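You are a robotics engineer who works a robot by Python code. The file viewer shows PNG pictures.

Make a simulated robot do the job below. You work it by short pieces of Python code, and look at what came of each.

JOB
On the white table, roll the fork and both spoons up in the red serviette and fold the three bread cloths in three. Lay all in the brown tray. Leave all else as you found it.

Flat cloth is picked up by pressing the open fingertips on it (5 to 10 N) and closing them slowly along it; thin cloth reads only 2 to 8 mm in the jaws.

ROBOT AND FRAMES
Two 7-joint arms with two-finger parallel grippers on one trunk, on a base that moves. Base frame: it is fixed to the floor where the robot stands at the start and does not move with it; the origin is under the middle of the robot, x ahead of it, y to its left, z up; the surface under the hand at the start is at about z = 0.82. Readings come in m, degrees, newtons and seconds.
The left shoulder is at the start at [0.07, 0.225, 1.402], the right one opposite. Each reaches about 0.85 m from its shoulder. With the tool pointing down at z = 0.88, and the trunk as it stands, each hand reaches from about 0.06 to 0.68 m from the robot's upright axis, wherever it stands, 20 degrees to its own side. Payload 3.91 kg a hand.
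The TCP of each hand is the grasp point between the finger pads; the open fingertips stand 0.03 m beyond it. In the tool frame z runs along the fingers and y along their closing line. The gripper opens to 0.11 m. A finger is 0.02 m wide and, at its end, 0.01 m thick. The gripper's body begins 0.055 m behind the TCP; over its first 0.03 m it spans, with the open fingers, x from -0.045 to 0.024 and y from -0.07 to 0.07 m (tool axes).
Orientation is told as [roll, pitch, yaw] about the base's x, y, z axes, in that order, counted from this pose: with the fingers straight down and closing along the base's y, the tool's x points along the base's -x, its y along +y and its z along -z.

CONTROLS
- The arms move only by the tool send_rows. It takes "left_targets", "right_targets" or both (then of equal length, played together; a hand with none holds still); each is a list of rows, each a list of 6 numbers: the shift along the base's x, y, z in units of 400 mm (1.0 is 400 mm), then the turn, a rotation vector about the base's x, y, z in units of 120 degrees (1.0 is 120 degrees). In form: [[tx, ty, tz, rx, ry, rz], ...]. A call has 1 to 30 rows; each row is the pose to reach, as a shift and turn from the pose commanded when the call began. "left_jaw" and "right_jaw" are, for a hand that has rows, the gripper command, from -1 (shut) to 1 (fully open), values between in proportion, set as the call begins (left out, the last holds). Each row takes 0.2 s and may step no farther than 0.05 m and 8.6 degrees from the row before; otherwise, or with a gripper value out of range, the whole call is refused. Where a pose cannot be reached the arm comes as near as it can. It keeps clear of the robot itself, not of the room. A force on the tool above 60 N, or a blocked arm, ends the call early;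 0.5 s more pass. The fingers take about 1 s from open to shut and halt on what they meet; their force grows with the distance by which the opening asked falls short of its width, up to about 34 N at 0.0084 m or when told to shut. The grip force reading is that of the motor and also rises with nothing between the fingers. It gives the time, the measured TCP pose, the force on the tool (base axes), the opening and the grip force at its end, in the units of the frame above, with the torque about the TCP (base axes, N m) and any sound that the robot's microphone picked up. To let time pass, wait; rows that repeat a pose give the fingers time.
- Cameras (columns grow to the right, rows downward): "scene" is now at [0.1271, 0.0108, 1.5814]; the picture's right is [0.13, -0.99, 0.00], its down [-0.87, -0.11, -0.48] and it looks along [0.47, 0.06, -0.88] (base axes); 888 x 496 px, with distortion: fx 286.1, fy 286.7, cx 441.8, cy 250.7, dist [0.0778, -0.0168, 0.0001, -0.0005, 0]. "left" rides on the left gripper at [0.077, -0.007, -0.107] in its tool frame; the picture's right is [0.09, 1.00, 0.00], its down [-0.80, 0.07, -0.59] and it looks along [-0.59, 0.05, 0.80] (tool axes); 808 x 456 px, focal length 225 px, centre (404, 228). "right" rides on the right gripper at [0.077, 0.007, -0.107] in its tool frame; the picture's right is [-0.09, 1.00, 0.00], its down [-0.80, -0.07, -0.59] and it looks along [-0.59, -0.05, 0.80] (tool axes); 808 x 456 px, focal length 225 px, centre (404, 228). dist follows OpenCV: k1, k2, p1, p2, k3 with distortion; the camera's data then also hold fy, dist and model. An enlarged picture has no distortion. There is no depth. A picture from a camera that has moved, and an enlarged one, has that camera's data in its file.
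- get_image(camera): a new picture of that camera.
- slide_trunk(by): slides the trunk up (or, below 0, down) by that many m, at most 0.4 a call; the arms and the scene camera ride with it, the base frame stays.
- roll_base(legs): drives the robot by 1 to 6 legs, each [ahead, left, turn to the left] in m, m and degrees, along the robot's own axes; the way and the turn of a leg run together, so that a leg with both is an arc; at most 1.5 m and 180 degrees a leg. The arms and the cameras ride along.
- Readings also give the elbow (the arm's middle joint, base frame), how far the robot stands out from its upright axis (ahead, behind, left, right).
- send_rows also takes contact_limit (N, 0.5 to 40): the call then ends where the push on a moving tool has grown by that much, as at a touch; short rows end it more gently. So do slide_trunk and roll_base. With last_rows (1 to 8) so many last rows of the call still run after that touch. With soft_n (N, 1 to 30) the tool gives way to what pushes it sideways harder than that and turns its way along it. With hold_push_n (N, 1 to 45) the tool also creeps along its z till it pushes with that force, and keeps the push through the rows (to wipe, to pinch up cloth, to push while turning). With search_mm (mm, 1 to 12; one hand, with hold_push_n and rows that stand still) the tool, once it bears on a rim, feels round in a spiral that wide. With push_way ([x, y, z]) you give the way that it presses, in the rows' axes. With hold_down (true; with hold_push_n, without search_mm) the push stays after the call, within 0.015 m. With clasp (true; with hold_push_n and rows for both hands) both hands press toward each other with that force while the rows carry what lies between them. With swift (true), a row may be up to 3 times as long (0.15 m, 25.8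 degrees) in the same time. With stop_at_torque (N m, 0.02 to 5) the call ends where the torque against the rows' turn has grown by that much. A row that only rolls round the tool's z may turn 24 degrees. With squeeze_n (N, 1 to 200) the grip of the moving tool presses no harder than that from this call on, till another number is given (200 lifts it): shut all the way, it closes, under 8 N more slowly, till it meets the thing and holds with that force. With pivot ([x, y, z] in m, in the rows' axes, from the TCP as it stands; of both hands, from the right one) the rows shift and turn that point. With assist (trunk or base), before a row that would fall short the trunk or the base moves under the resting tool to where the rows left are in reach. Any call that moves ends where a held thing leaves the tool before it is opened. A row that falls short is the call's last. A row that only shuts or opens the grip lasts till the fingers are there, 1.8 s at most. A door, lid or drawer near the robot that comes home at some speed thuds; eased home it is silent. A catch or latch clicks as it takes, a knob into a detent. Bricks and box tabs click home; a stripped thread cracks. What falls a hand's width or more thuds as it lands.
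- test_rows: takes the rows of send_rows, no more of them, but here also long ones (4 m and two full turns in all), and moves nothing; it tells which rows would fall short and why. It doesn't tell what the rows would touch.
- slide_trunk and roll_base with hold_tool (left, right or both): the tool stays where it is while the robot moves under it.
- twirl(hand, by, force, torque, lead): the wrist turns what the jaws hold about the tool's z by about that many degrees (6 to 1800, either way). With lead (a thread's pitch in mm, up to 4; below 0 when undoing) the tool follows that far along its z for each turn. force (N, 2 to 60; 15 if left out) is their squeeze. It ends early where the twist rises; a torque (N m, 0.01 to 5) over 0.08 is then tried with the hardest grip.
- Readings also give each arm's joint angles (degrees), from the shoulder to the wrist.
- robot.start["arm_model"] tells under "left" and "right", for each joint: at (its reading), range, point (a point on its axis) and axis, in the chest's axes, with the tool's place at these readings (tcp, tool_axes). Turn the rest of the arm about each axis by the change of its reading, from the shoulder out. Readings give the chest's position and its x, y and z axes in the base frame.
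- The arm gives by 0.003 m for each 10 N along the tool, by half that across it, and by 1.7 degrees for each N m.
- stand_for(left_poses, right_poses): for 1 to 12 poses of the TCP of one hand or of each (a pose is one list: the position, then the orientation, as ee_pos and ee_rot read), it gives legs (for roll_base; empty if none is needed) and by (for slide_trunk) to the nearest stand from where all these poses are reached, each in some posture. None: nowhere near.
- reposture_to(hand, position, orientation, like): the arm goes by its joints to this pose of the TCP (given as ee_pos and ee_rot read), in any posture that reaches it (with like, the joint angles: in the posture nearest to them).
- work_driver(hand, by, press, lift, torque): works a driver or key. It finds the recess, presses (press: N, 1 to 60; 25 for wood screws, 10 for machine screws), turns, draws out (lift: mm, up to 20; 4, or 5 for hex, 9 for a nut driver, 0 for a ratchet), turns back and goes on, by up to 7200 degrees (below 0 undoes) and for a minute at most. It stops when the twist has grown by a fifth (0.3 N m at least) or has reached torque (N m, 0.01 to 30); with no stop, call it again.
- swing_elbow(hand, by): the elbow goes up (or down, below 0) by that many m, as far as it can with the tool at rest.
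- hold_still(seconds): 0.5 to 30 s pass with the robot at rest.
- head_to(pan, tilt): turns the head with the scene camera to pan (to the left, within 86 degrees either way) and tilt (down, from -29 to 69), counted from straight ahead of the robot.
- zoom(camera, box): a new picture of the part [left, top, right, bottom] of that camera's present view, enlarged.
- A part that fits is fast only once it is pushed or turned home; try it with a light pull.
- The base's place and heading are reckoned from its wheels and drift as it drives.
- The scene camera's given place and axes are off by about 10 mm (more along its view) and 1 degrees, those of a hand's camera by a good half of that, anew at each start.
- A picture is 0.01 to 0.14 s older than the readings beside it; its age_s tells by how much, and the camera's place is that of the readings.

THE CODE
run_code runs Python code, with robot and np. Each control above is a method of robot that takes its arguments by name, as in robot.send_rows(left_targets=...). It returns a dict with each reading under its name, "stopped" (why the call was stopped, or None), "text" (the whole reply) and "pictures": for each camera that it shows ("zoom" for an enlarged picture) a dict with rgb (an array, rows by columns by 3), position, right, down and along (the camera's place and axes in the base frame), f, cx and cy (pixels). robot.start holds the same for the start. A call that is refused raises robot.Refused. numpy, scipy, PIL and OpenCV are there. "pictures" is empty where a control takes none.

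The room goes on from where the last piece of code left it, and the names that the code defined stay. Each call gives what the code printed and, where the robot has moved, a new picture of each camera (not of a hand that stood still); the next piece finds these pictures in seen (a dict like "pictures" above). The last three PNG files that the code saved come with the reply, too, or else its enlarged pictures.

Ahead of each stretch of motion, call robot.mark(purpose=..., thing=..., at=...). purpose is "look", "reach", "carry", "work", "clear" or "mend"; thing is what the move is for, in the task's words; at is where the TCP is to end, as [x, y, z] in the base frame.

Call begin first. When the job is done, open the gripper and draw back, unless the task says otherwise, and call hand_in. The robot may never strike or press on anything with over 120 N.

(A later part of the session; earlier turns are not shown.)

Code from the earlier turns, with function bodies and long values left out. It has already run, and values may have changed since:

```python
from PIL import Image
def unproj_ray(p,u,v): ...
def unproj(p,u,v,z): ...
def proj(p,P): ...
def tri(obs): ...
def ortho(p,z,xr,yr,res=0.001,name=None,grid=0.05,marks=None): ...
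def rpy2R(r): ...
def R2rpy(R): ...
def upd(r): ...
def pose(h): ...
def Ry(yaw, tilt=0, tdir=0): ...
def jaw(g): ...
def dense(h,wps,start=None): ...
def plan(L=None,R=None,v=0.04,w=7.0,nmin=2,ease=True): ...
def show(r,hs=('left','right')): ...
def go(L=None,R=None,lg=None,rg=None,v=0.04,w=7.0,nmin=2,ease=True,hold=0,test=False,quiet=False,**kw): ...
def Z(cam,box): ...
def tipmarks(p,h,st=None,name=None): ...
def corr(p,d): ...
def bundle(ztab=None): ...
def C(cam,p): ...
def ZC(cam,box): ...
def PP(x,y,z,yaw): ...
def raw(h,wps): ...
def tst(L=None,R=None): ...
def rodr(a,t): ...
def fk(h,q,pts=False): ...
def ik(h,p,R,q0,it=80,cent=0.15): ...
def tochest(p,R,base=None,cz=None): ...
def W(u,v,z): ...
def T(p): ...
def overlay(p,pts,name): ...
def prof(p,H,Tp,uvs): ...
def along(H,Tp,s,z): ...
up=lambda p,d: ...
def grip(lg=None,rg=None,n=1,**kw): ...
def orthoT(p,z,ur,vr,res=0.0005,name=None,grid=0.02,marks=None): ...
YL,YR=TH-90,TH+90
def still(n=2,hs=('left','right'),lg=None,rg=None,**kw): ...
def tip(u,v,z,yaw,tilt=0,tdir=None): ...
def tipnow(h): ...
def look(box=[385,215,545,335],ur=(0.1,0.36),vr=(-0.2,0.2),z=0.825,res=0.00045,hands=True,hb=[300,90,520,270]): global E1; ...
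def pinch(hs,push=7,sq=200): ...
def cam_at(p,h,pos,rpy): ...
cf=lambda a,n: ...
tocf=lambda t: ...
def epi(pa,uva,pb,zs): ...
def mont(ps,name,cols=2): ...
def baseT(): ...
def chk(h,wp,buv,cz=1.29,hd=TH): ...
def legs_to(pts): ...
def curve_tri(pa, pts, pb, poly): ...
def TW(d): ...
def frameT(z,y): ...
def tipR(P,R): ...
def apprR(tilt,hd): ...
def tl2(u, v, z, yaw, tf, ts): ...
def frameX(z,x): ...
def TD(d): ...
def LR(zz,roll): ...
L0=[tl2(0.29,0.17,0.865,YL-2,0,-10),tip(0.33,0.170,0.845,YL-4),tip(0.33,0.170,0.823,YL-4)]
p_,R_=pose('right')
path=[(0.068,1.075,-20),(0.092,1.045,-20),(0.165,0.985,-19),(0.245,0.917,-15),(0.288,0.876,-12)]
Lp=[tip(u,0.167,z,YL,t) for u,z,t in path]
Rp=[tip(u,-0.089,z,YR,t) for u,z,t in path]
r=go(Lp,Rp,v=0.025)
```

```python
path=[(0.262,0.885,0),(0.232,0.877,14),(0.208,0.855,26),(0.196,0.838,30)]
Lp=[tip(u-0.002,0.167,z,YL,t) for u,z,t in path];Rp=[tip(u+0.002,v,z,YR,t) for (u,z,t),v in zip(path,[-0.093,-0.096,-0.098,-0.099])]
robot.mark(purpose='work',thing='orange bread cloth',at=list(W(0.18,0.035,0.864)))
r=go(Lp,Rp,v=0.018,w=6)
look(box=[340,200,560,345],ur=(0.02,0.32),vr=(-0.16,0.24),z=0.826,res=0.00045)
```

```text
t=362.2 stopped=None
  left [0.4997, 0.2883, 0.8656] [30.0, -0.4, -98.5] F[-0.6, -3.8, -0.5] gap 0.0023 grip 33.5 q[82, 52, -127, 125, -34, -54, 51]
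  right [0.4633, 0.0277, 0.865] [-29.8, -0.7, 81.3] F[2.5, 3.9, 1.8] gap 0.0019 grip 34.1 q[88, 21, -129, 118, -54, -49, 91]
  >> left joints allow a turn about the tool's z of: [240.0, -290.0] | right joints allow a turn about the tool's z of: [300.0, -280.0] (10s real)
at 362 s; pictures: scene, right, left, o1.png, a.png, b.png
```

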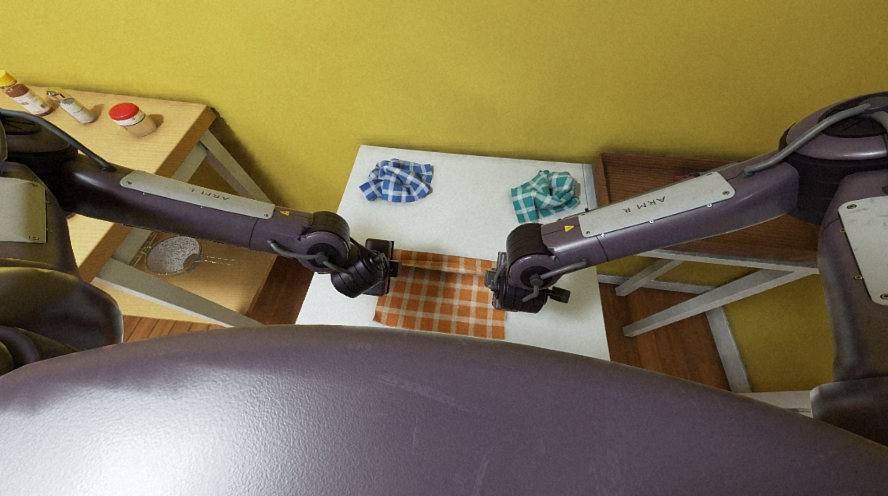

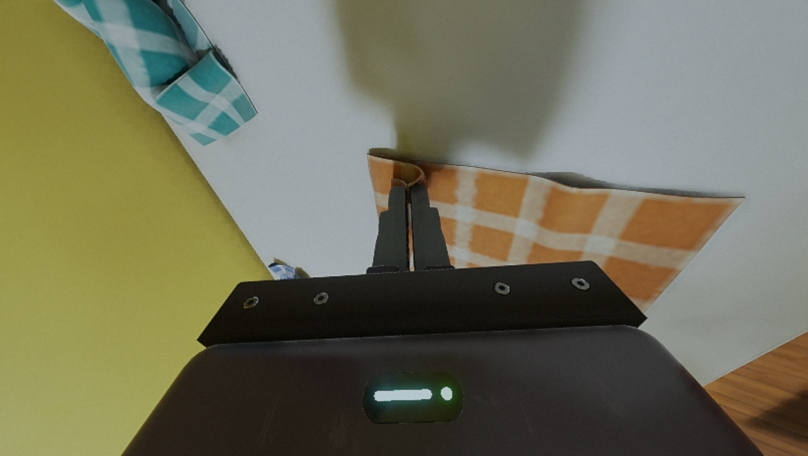

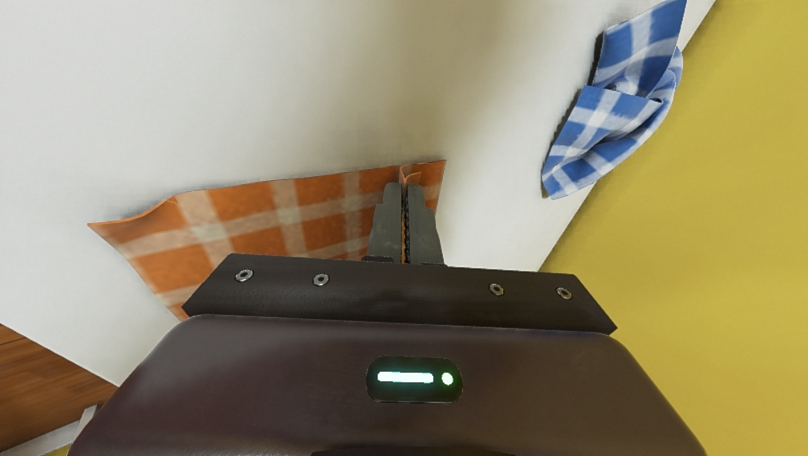

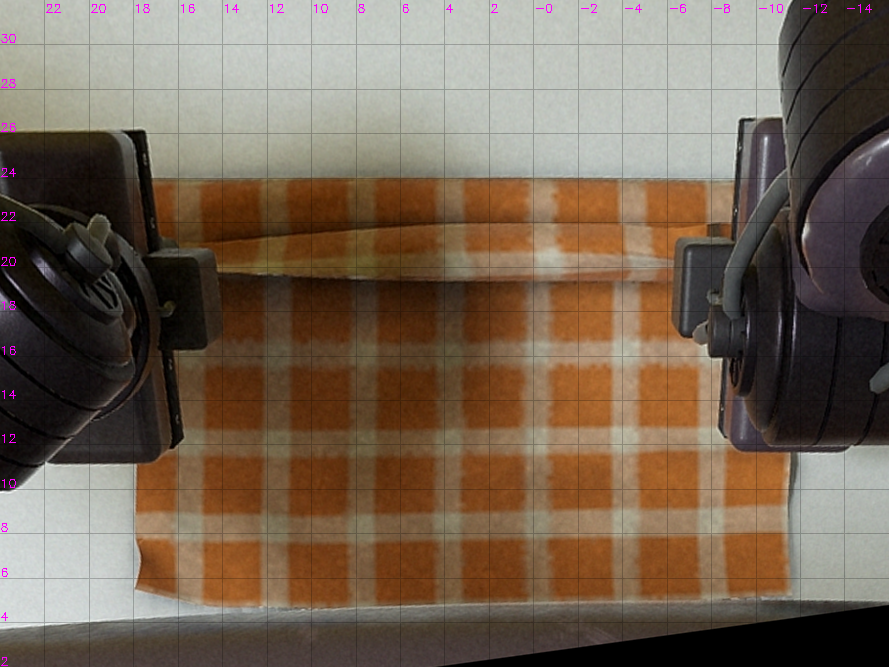

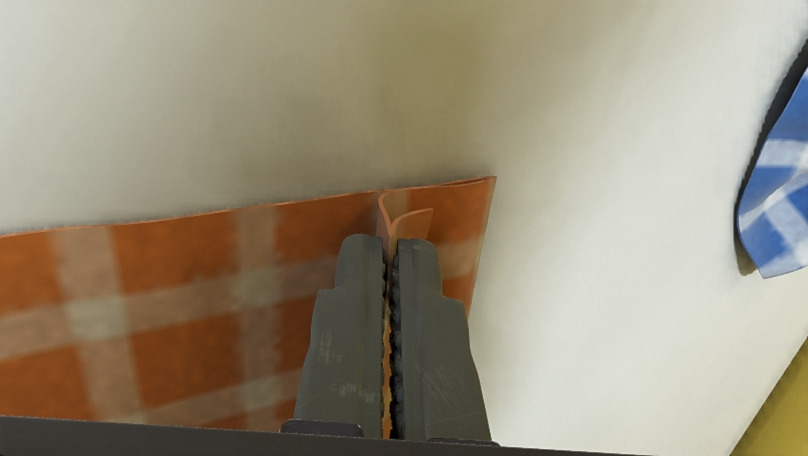

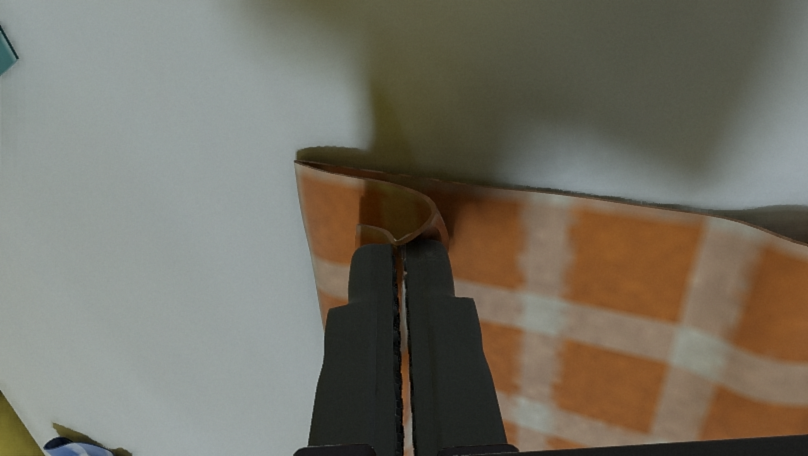

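```python
r=go([tip(0.195,0.164,0.837,YL,30)],[tip(0.198,-0.096,0.837,YR,30)],lg=0.028,rg=0.028,nmin=2,hold=2)
Image.fromarray(Z('left',[300,90,520,270])['rgb']).save('a.png');Image.fromarray(Z('right',[300,90,520,270])['rgb']).save('b.png')
path=[(0.175,0.836,30),(0.152,0.836,28),(0.13,0.848,22),(0.10,0.875,8),(0.078,0.875,0)]
Lp=[tip(u,0.166,z,YL,t) for u,z,t in path];Rp=[tip(u+0.002,-0.099,z,YR,t) for (u,z,t) in path]
t_=tst(Lp,Rp)
if 'every row' in t_['text']:
    r=go(Lp,Rp,v=0.018,w=6)
    look(box=[340,200,560,345],ur=(0.02,0.32),vr=(-0.16,0.24),z=0.824,res=0.00045,hands=False)
```

```text
t=363.1 stopped=None
  left [0.5016, 0.2886, 0.8619] [29.9, 0.3, -99.0] F[1.1, 0.6, 0.9] gap 0.0285 grip 0.0 q[81, 51, -127, 124, -34, -54, 51]
  right [0.4647, 0.0273, 0.8624] [-30.0, 0.3, 81.4] F[1.6, -1.7, 0.2] gap 0.0281 grip 0.0 q[87, 20, -129, 116, -55, -49, 91]
  >> left joints allow a turn about the tool's z of: [240.0, -290.0] | right joints allow a turn about the tool's z of: [300.0, -280.0] (3s real)
every row is in reach
t=365.4 stopped=None
  left [0.4004, 0.3033, 0.9054] [0.0, 0.2, -98.7] F[-0.7, 2.1, 0.6] gap 0.0285 grip 0.0 q[82, 52, -112, 132, -72, -22, 78]
  right [0.362, 0.0425, 0.9053] [-0.2, 0.4, 81.1] F[2.9, 1.2, 0.9] gap 0.0281 grip 0.0 q[89, 27, -117, 126, -68, -17, 97]
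  >> left joints allow a turn about the tool's z of: [250.0, -90.0] | right joints allow a turn about the tool's z of: [80.0, -280.0] (4s real)
at 365 s; pictures: scene, right, left, a.png, b.png, o1.png
```

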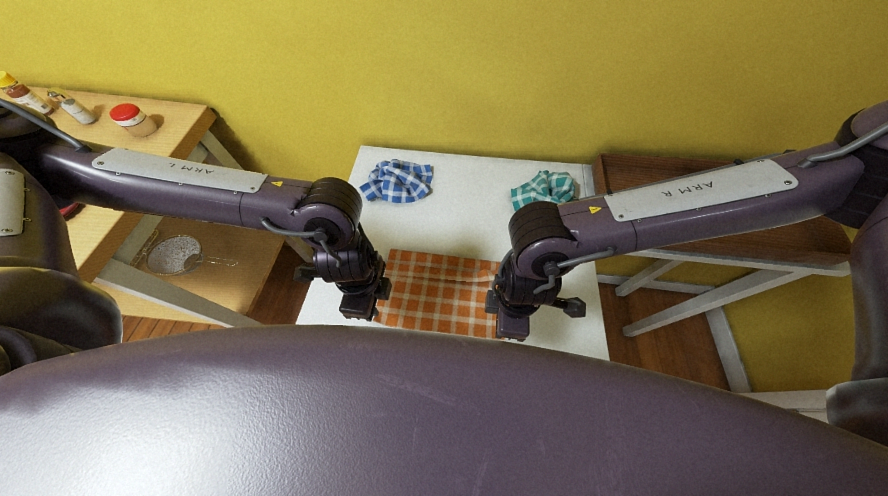

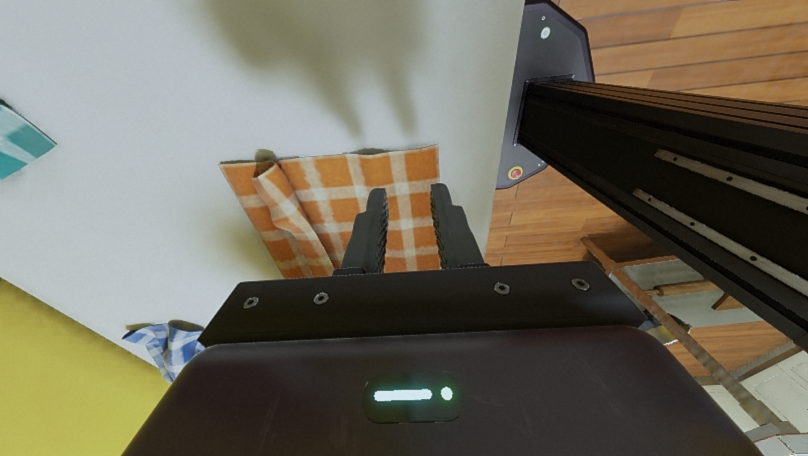

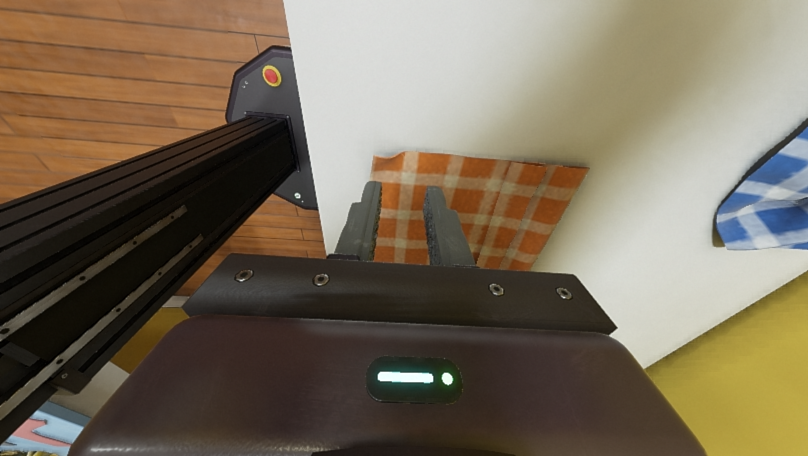

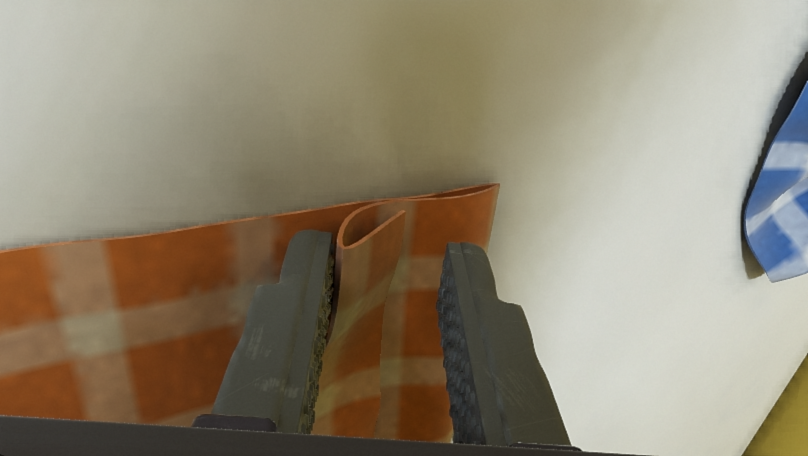

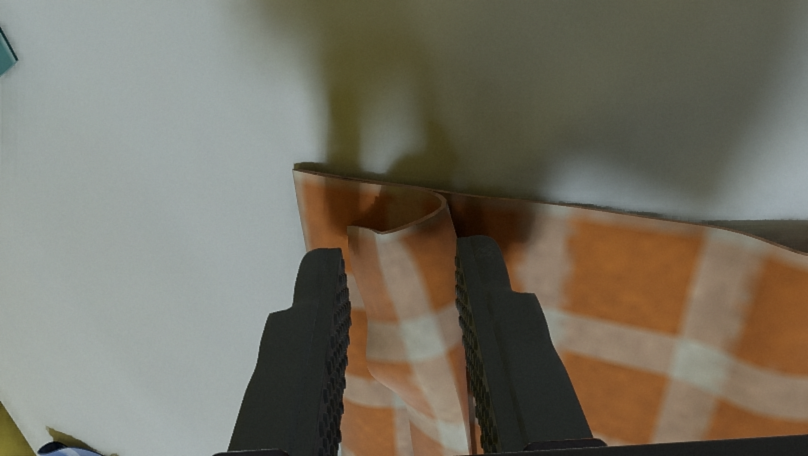

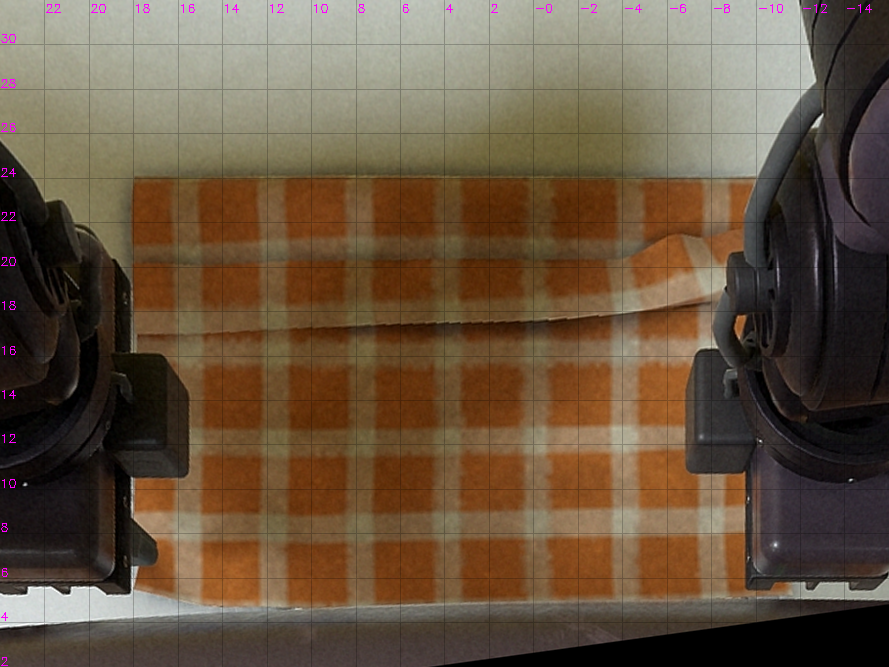

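```python
K2=ZC('right',[205,130,365,280]);K3=ZC('left',[460,135,600,230]);K1=ZC('scene',[370,235,520,310])
Image.fromarray(K2['rgb']).save('a.png');Image.fromarray(K3['rgb']).save('b.png');Image.fromarray(K1['rgb']).save('c.png')
```

```text
at 365 s; pictures: a.png, b.png, c.png
```

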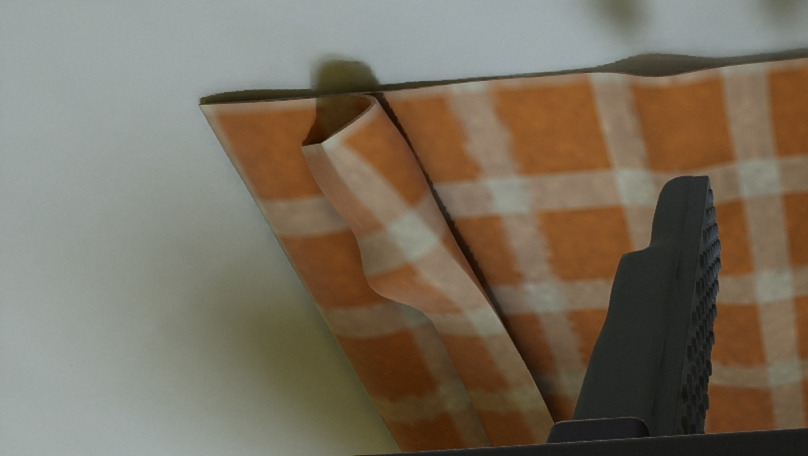

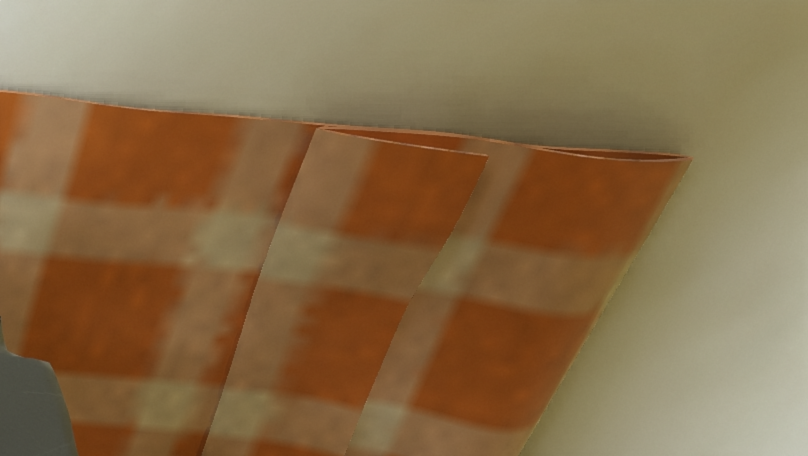

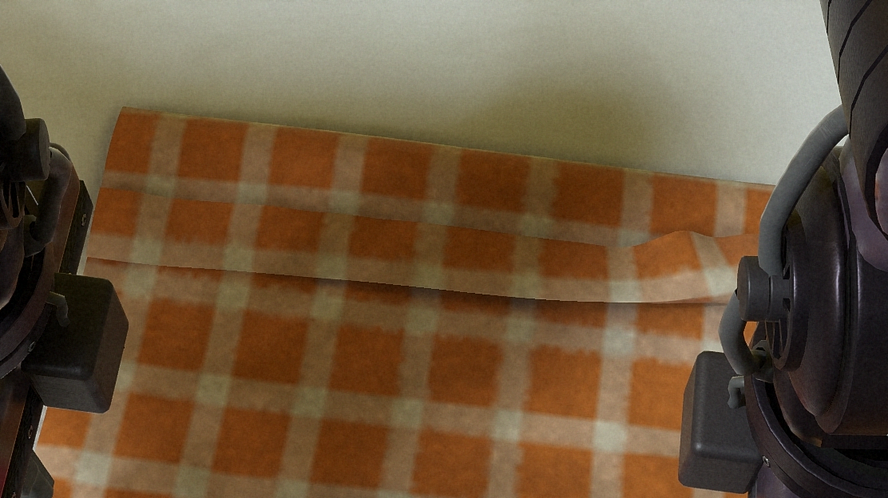

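```python
for uv in [(487,155),(318,128),(690,158)]: print('L',T(unproj(K3,*uv,0.828)).round(4))
for uv in [(303,147),(375,97),(200,104)]: print('R',T(unproj(K2,*uv,0.838 if uv[0]==303 else 0.827)).round(4))
robot.mark(purpose='mend',thing='orange bread cloth, folded-back hem',at=list(W(0.12,0.035,0.856)))
g=0.05
Lp=[tip(0.15,0.166,0.868,YL),tip(0.184,0.166,0.85,YL),tip(0.186,0.166,0.8265,YL)]
Rp=[tip(0.158,-0.098,0.872,YR),tip(0.192,-0.098,0.854,YR),tip(0.194,-0.098,0.8275,YR)]
r=go(Lp,Rp,lg=g,rg=g,v=0.025)
Image.fromarray(Z('left',[300,90,520,270])['rgb']).save('a.png');Image.fromarray(Z('right',[300,90,520,270])['rgb']).save('b.png')
```

```text
L [0.1986 0.1789 0.828 ]
L [0.167 0.181 0.828]
L [0.2347 0.1816 0.828 ]
R [ 0.2071 -0.1079  0.838 ]
R [ 0.1889 -0.116   0.827 ]
R [ 0.2375 -0.1182  0.827 ]
t=367.7 stopped=None
  left [0.5071, 0.2884, 0.856] [0.0, 0.2, -98.7] F[0.8, 1.4, 2.5] gap 0.0505 grip 0.1 q[80, 44, -112, 107, -65, -15, 62]
  right [0.4756, 0.0256, 0.8575] [0.1, 0.0, 81.1] F[1.6, 1.4, 0.9] gap 0.0502 grip 0.0 q[86, 24, -118, 101, -61, -9, 76]
  >> left joints allow a turn about the tool's z of: [240.0, -110.0] | right joints allow a turn about the tool's z of: [100.0, -260.0] (4s real)
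at 368 s; pictures: scene, right, left, a.png, b.png
```

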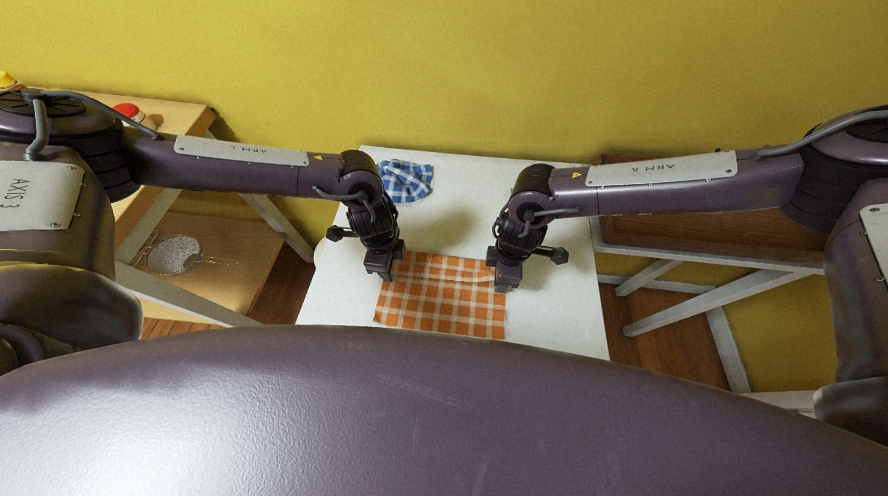

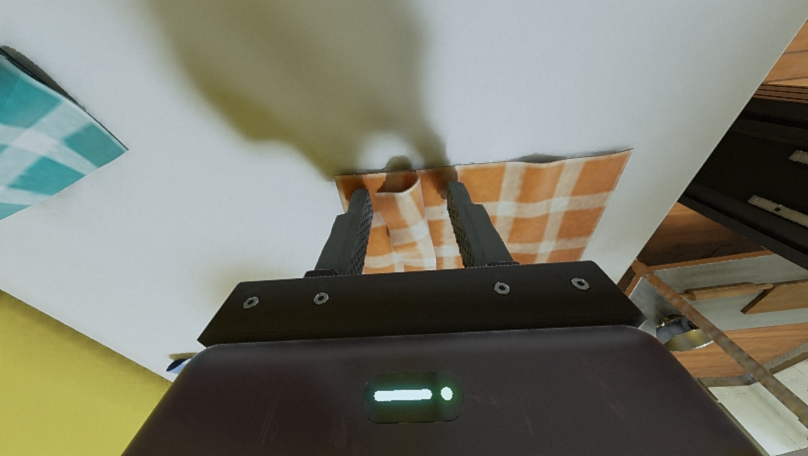

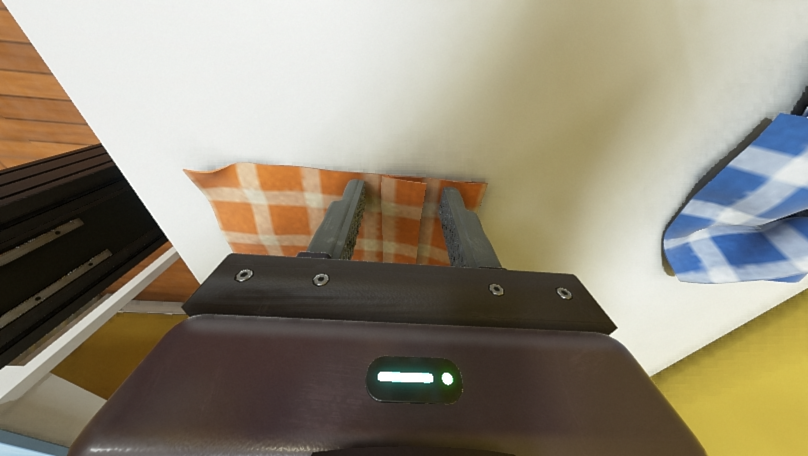

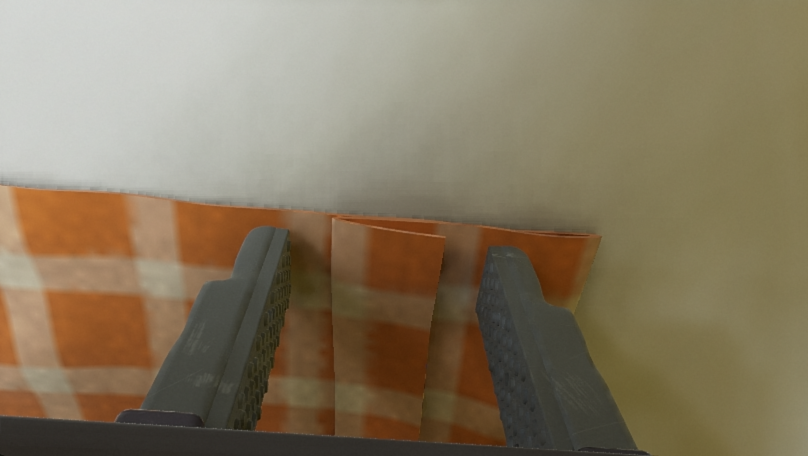

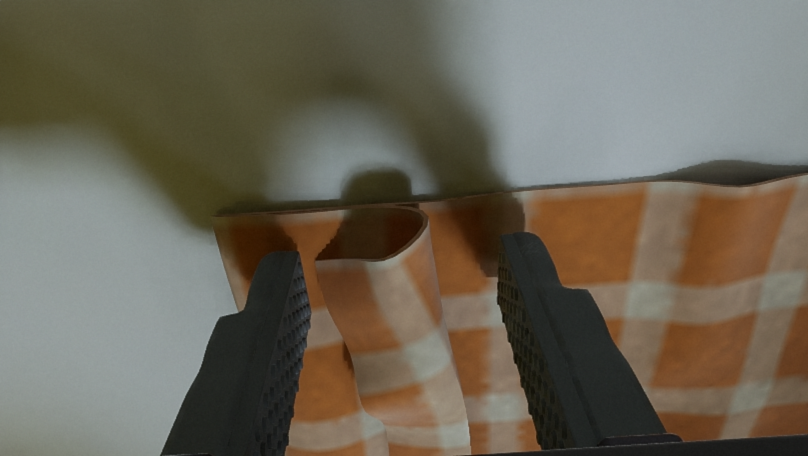

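```python
Lp=[tip(0.176,0.166,0.8252,YL),tip(0.146,0.166,0.8252,YL)]
Rp=[tip(0.184,-0.098,0.8265,YR),tip(0.154,-0.098,0.826,YR)]
r=go(Lp,Rp,v=0.008)
look(box=[340,200,560,345],ur=(0.02,0.32),vr=(-0.16,0.24),z=0.824,res=0.00045)
```

```text
t=369.4 stopped=None
  left [0.4674, 0.2938, 0.855] [0.0, -0.3, -98.7] F[1.9, 1.2, -1.3] gap 0.0505 grip 0.2 q[78, 47, -112, 114, -64, -20, 64]
  right [0.435, 0.0314, 0.8558] [0.0, 0.0, 81.1] F[0.9, 0.8, 0.3] gap 0.0502 grip 0.1 q[85, 26, -118, 108, -62, -14, 80]
  >> left joints allow a turn about the tool's z of: [250.0, -110.0] | right joints allow a turn about the tool's z of: [100.0, -260.0] (4s real)
at 370 s; pictures: scene, right, left, o1.png, a.png, b.png
```

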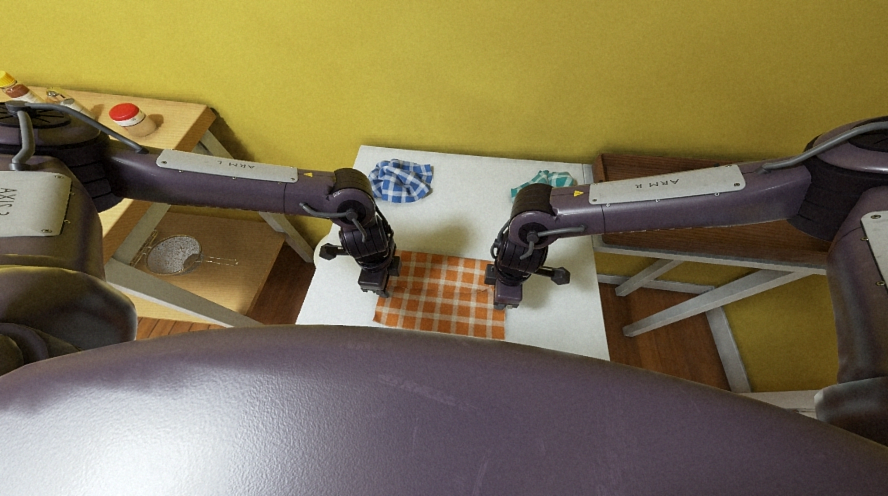

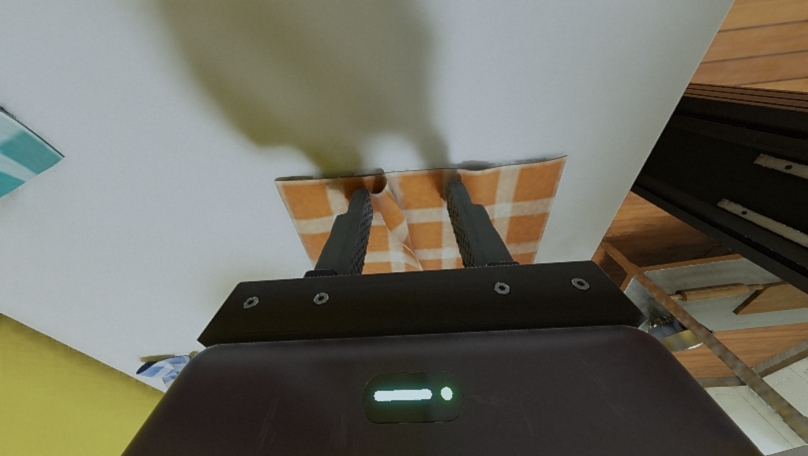

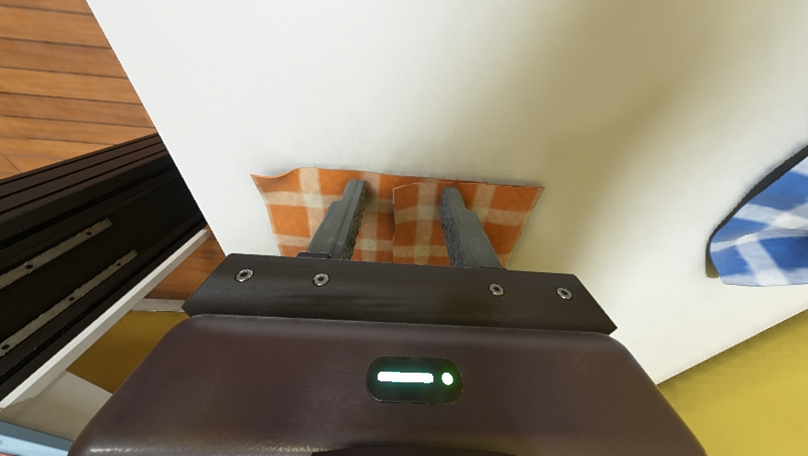

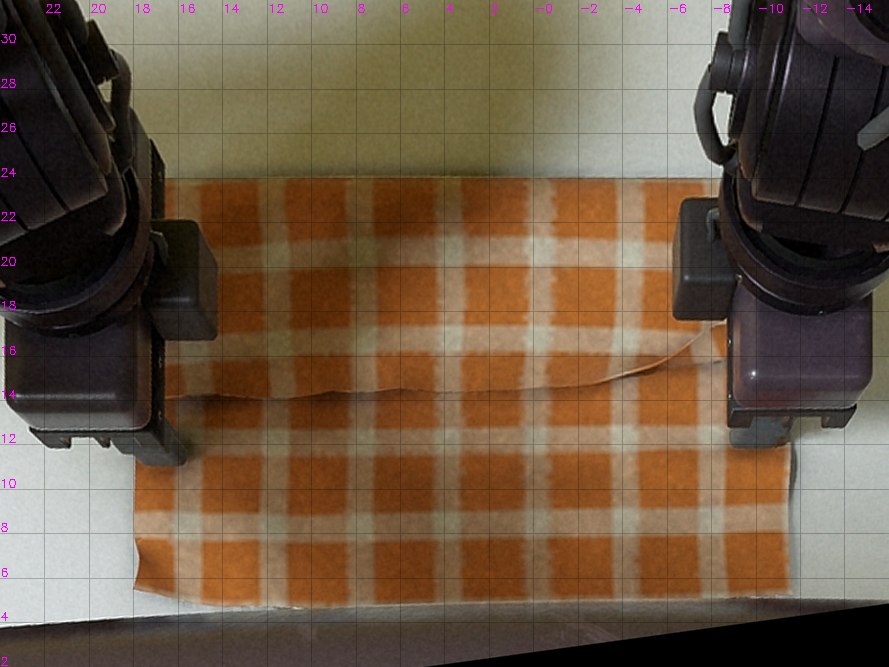

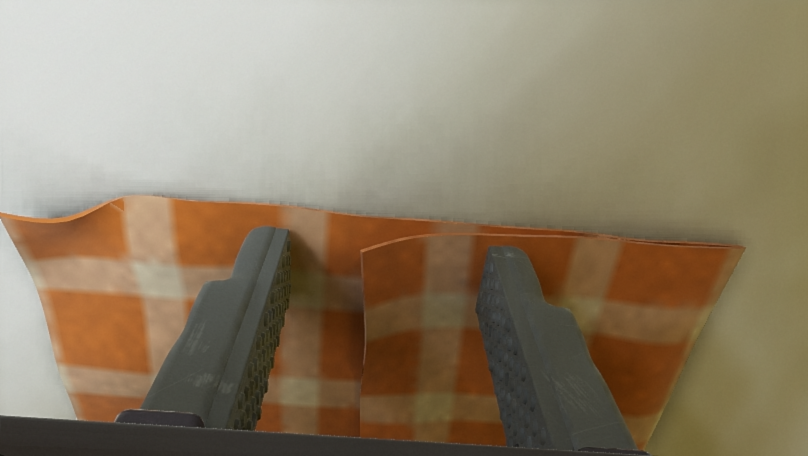

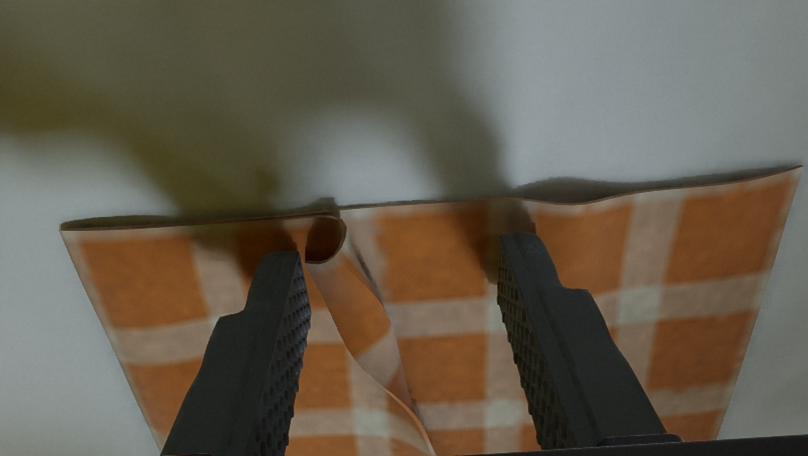

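```python
robot.mark(purpose='reach',thing='orange bread cloth, near corners',at=list(W(0.072,0.032,0.853)))
Lp=[tip(0.135,0.166,0.831,YL),tip(0.115,0.167,0.84,YL),tip(0.09,0.168,0.846,YL),tip(0.072,0.168,0.842,YL)]
Rp=[tip(0.139,-0.099,0.8255,YR),tip(0.124,-0.100,0.8255,YR),tip(0.10,-0.103,0.84,YR),tip(0.076,-0.104,0.842,YR)]
r=go(Lp,Rp,v=0.011)
Ll=ZC('left',[300,90,520,270]);Rr=ZC('right',[200,90,520,270])
Image.fromarray(Ll['rgb']).save('a.png');Image.fromarray(Rr['rgb']).save('b.png')
look(box=[340,200,560,345],ur=(0.02,0.32),vr=(-0.16,0.24),z=0.824,res=0.00045,hands=False)
```

```text
t=372.1 stopped=None
  left [0.3949, 0.3067, 0.8727] [-0.1, 0.1, -98.7] F[1.8, 1.7, -1.2] gap 0.0505 grip 0.0 q[78, 52, -114, 129, -67, -27, 73]
  right [0.3571, 0.0375, 0.872] [0.1, 0.0, 81.7] F[1.9, -0.4, 1.3] gap 0.0502 grip 0.0 q[84, 28, -120, 123, -65, -21, 92]
  >> left joints allow a turn about the tool's z of: [250.0, -100.0] | right joints allow a turn about the tool's z of: [80.0, -270.0] (6s real)
at 372 s; pictures: scene, right, left, a.png, b.png, o1.png
```

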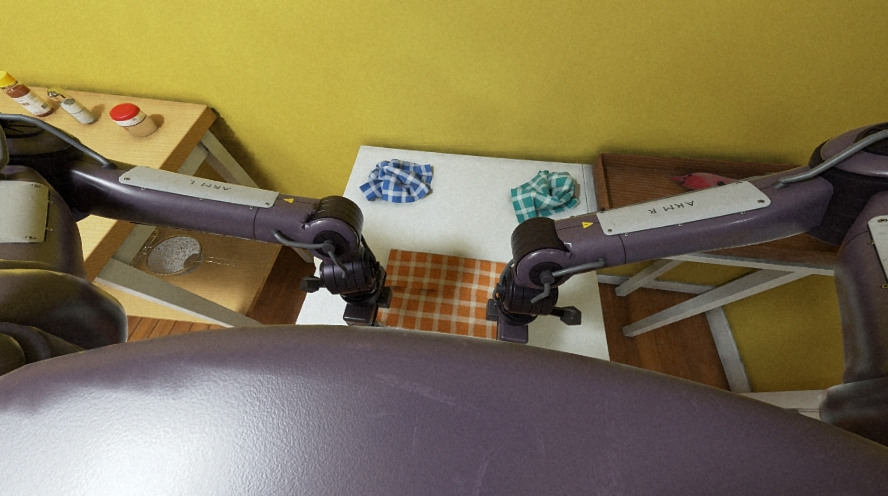

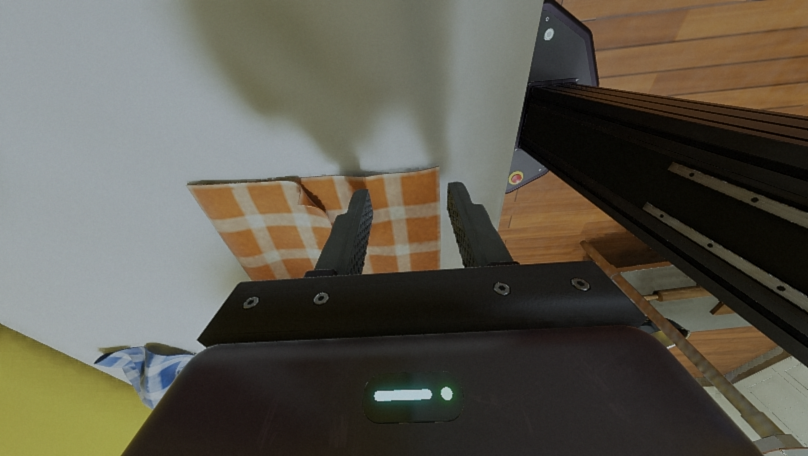

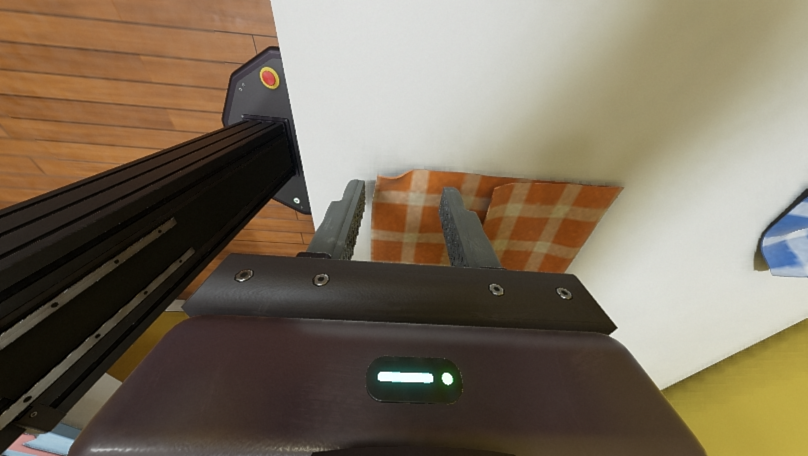

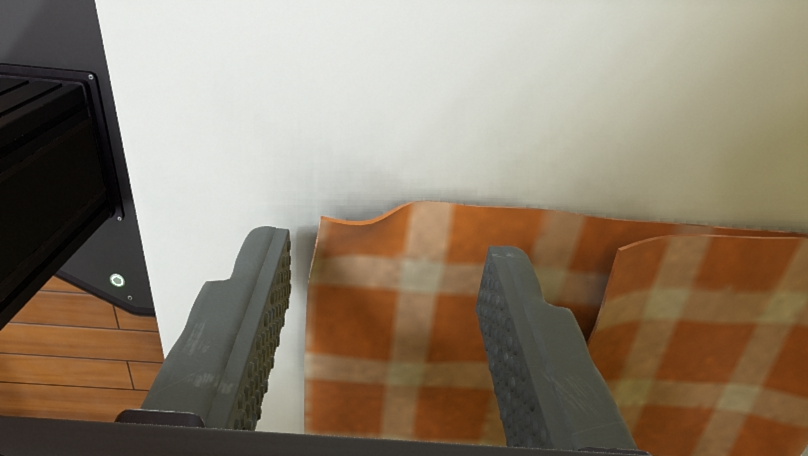

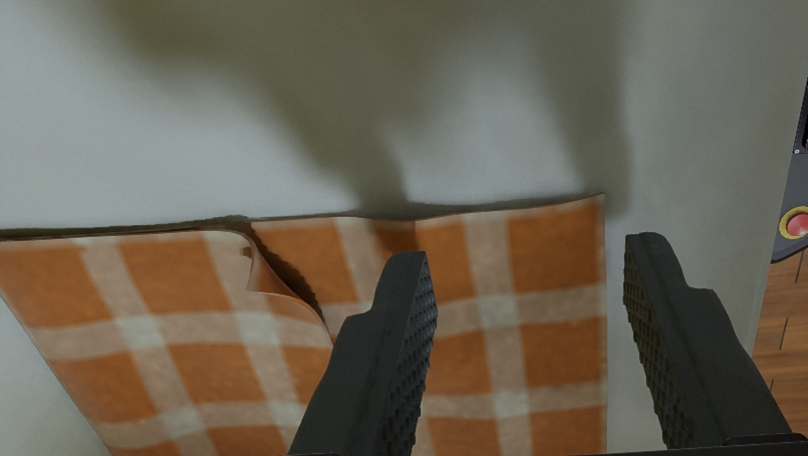

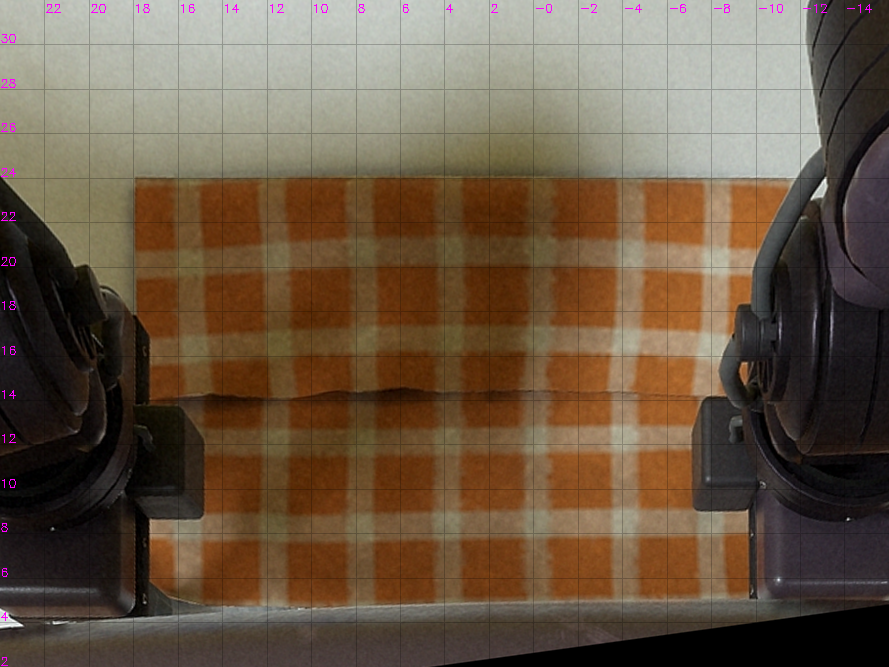

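```python
cr_=T(unproj(Rr,604,194,0.822));print(cr_, T(unproj(Ll,305,400,0.822)),T(unproj(Ll,430,201,0.822)))
uL=T(unproj(Ll,305,400,0.822))[0]+0.024;vL=T(unproj(Ll,430,201,0.822))[1]-0.012
r=go([tip(uL,vL,0.823,YL)],[tip(cr_[0]+0.024,cr_[1]+0.012,0.823,YR)],lg=0.034,rg=0.034,v=0.008,nmin=4)
Image.fromarray(Z('left',[300,90,520,270])['rgb']).save('c.png')
r=pinch(('left','right'))
Image.fromarray(Z('left',[300,90,520,270])['rgb']).save('a.png');Image.fromarray(Z('right',[300,90,520,270])['rgb']).save('b.png')
print(tipnow('left'),tipnow('right'))
```

```text
[ 0.0536 -0.1173  0.822 ] [0.0472 0.1009 0.822 ] [0.0827 0.1805 0.822 ]
t=373.2 stopped=None
  left [0.3942, 0.308, 0.8529] [-0.2, 0.1, -98.7] F[2.8, 0.3, 0.1] gap 0.0346 grip 0.1 q[75, 51, -116, 126, -64, -28, 70]
  right [0.3589, 0.0367, 0.8538] [-0.2, 0.0, 81.2] F[2.1, 1.2, 1.7] gap 0.0338 grip 0.0 q[82, 27, -121, 120, -62, -23, 90]
  >> left joints allow a turn about the tool's z of: [250.0, -100.0] | right joints allow a turn about the tool's z of: [90.0, -270.0] (2s real)
t=374.0 stopped=None
  left [0.394, 0.3076, 0.8516] [0.0, 0.1, -98.7] F[2.2, 1.7, 8.3] gap 0.0346 grip 0.1 q[75, 51, -116, 126, -64, -29, 70]
  right [0.3587, 0.0365, 0.8521] [-0.3, 0.0, 81.2] F[3.4, 1.6, 4.3] gap 0.0338 grip 0.0 q[82, 27, -121, 120, -62, -24, 89]
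t=376.0 stopped=None
  left [0.394, 0.3073, 0.8518] [0.3, -0.2, -98.9] F[1.2, 1.4, 5.4] gap 0.0084 grip 33.7 q[75, 51, -116, 126, -63, -29, 69]
  right [0.359, 0.0365, 0.852] [-0.2, -0.2, 81.3] F[2.9, 2.1, 6.8] gap 0.0 grip 22.7 q[82, 27, -121, 120, -62, -23, 89]
[0.0714 0.168  0.8218] [ 0.078  -0.1048  0.822 ]
at 376 s; pictures: scene, right, left, c.png, a.png, b.png
```

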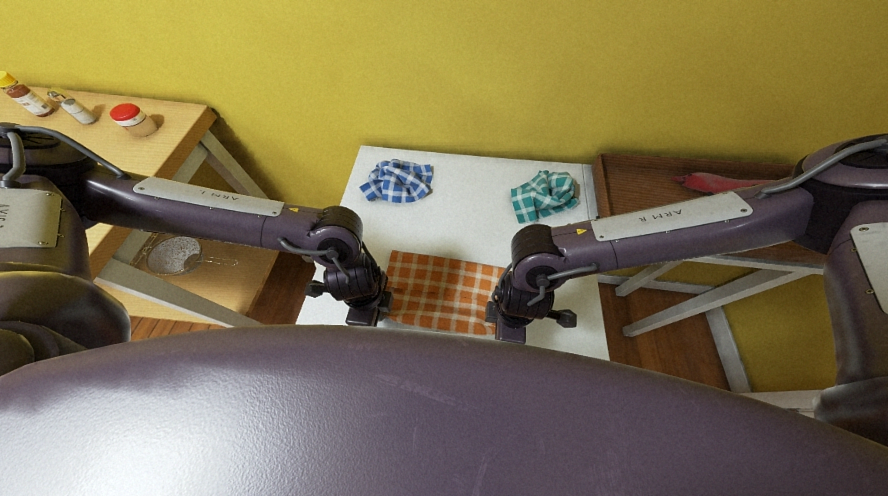

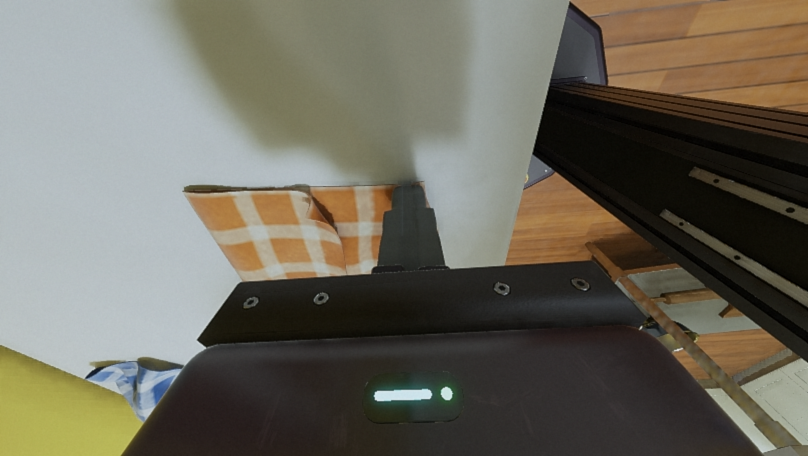

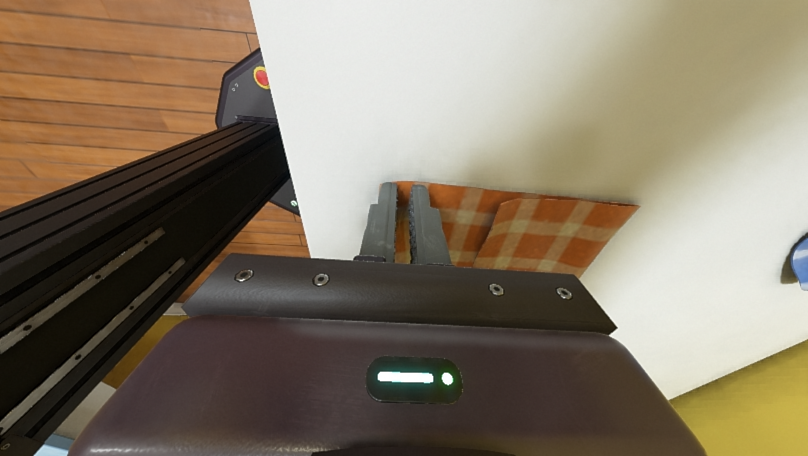

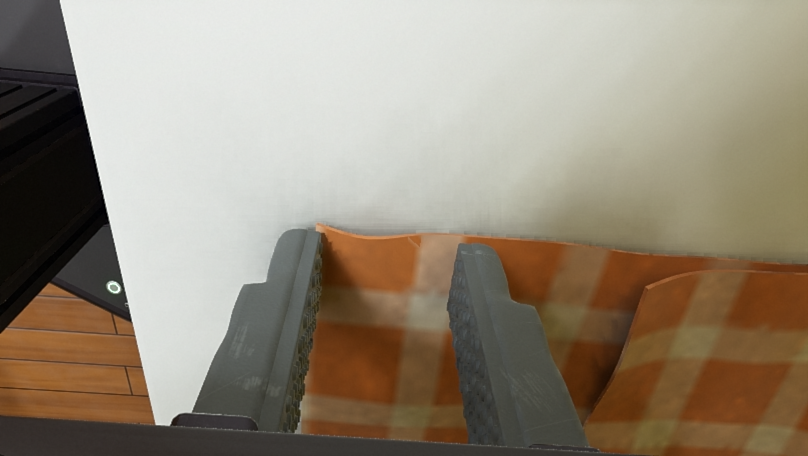

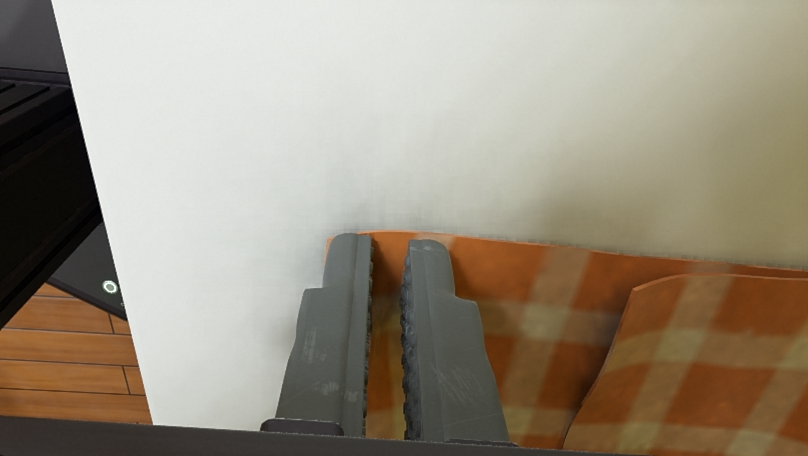

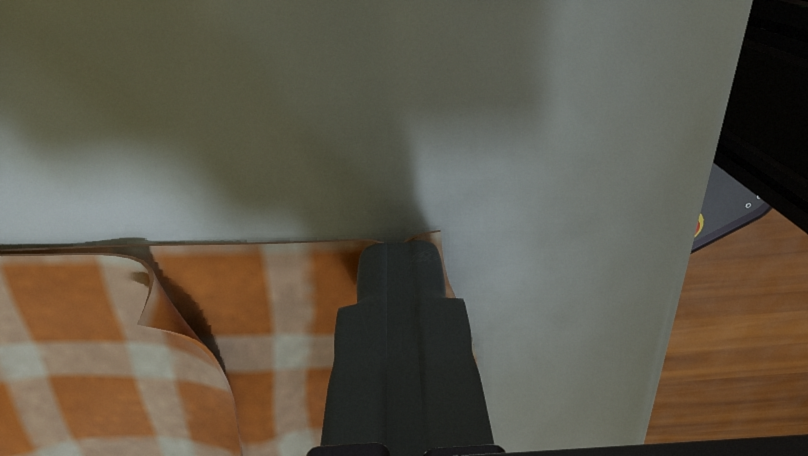

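```python
robot.mark(purpose='mend',thing='orange bread cloth, near corners',at=list(W(0.075,0.032,0.864)))
r=go([tip(0.0714,0.168,0.834,YL)],[tip(0.078,-0.105,0.834,YR)],v=0.008,nmin=2)
r=grip(rg=0.04)
Ll=ZC('left',[300,90,520,270]);Rr=ZC('right',[300,90,520,270])
Image.fromarray(Ll['rgb']).save('a.png');Image.fromarray(Rr['rgb']).save('b.png')
look(box=[340,200,560,345],ur=(0.02,0.32),vr=(-0.16,0.24),z=0.824,res=0.00045,hands=False)
```

```text
t=377.8 stopped=None
  left [0.3943, 0.3076, 0.8622] [-0.3, 0.2, -98.9] F[1.4, 2.0, 1.0] gap 0.0027 grip 14.2 q[76, 51, -115, 127, -66, -28, 71]
  right [0.3593, 0.0365, 0.862] [0.4, 0.0, 81.2] F[2.0, 0.1, -0.1] gap 0.0 grip 22.1 q[83, 28, -120, 121, -64, -22, 90]
  >> left joints allow a turn about the tool's z of: [250.0, -100.0] | right joints allow a turn about the tool's z of: [90.0, -270.0] (5s real)
t=378.7 stopped=None
  right [0.3588, 0.0362, 0.8611] [0.0, 0.0, 81.2] F[2.4, -0.3, 1.3] gap 0.0399 grip 0.0 q[83, 28, -120, 121, -64, -22, 90]
at 379 s; pictures: scene, right, left, a.png, b.png, o1.png
```

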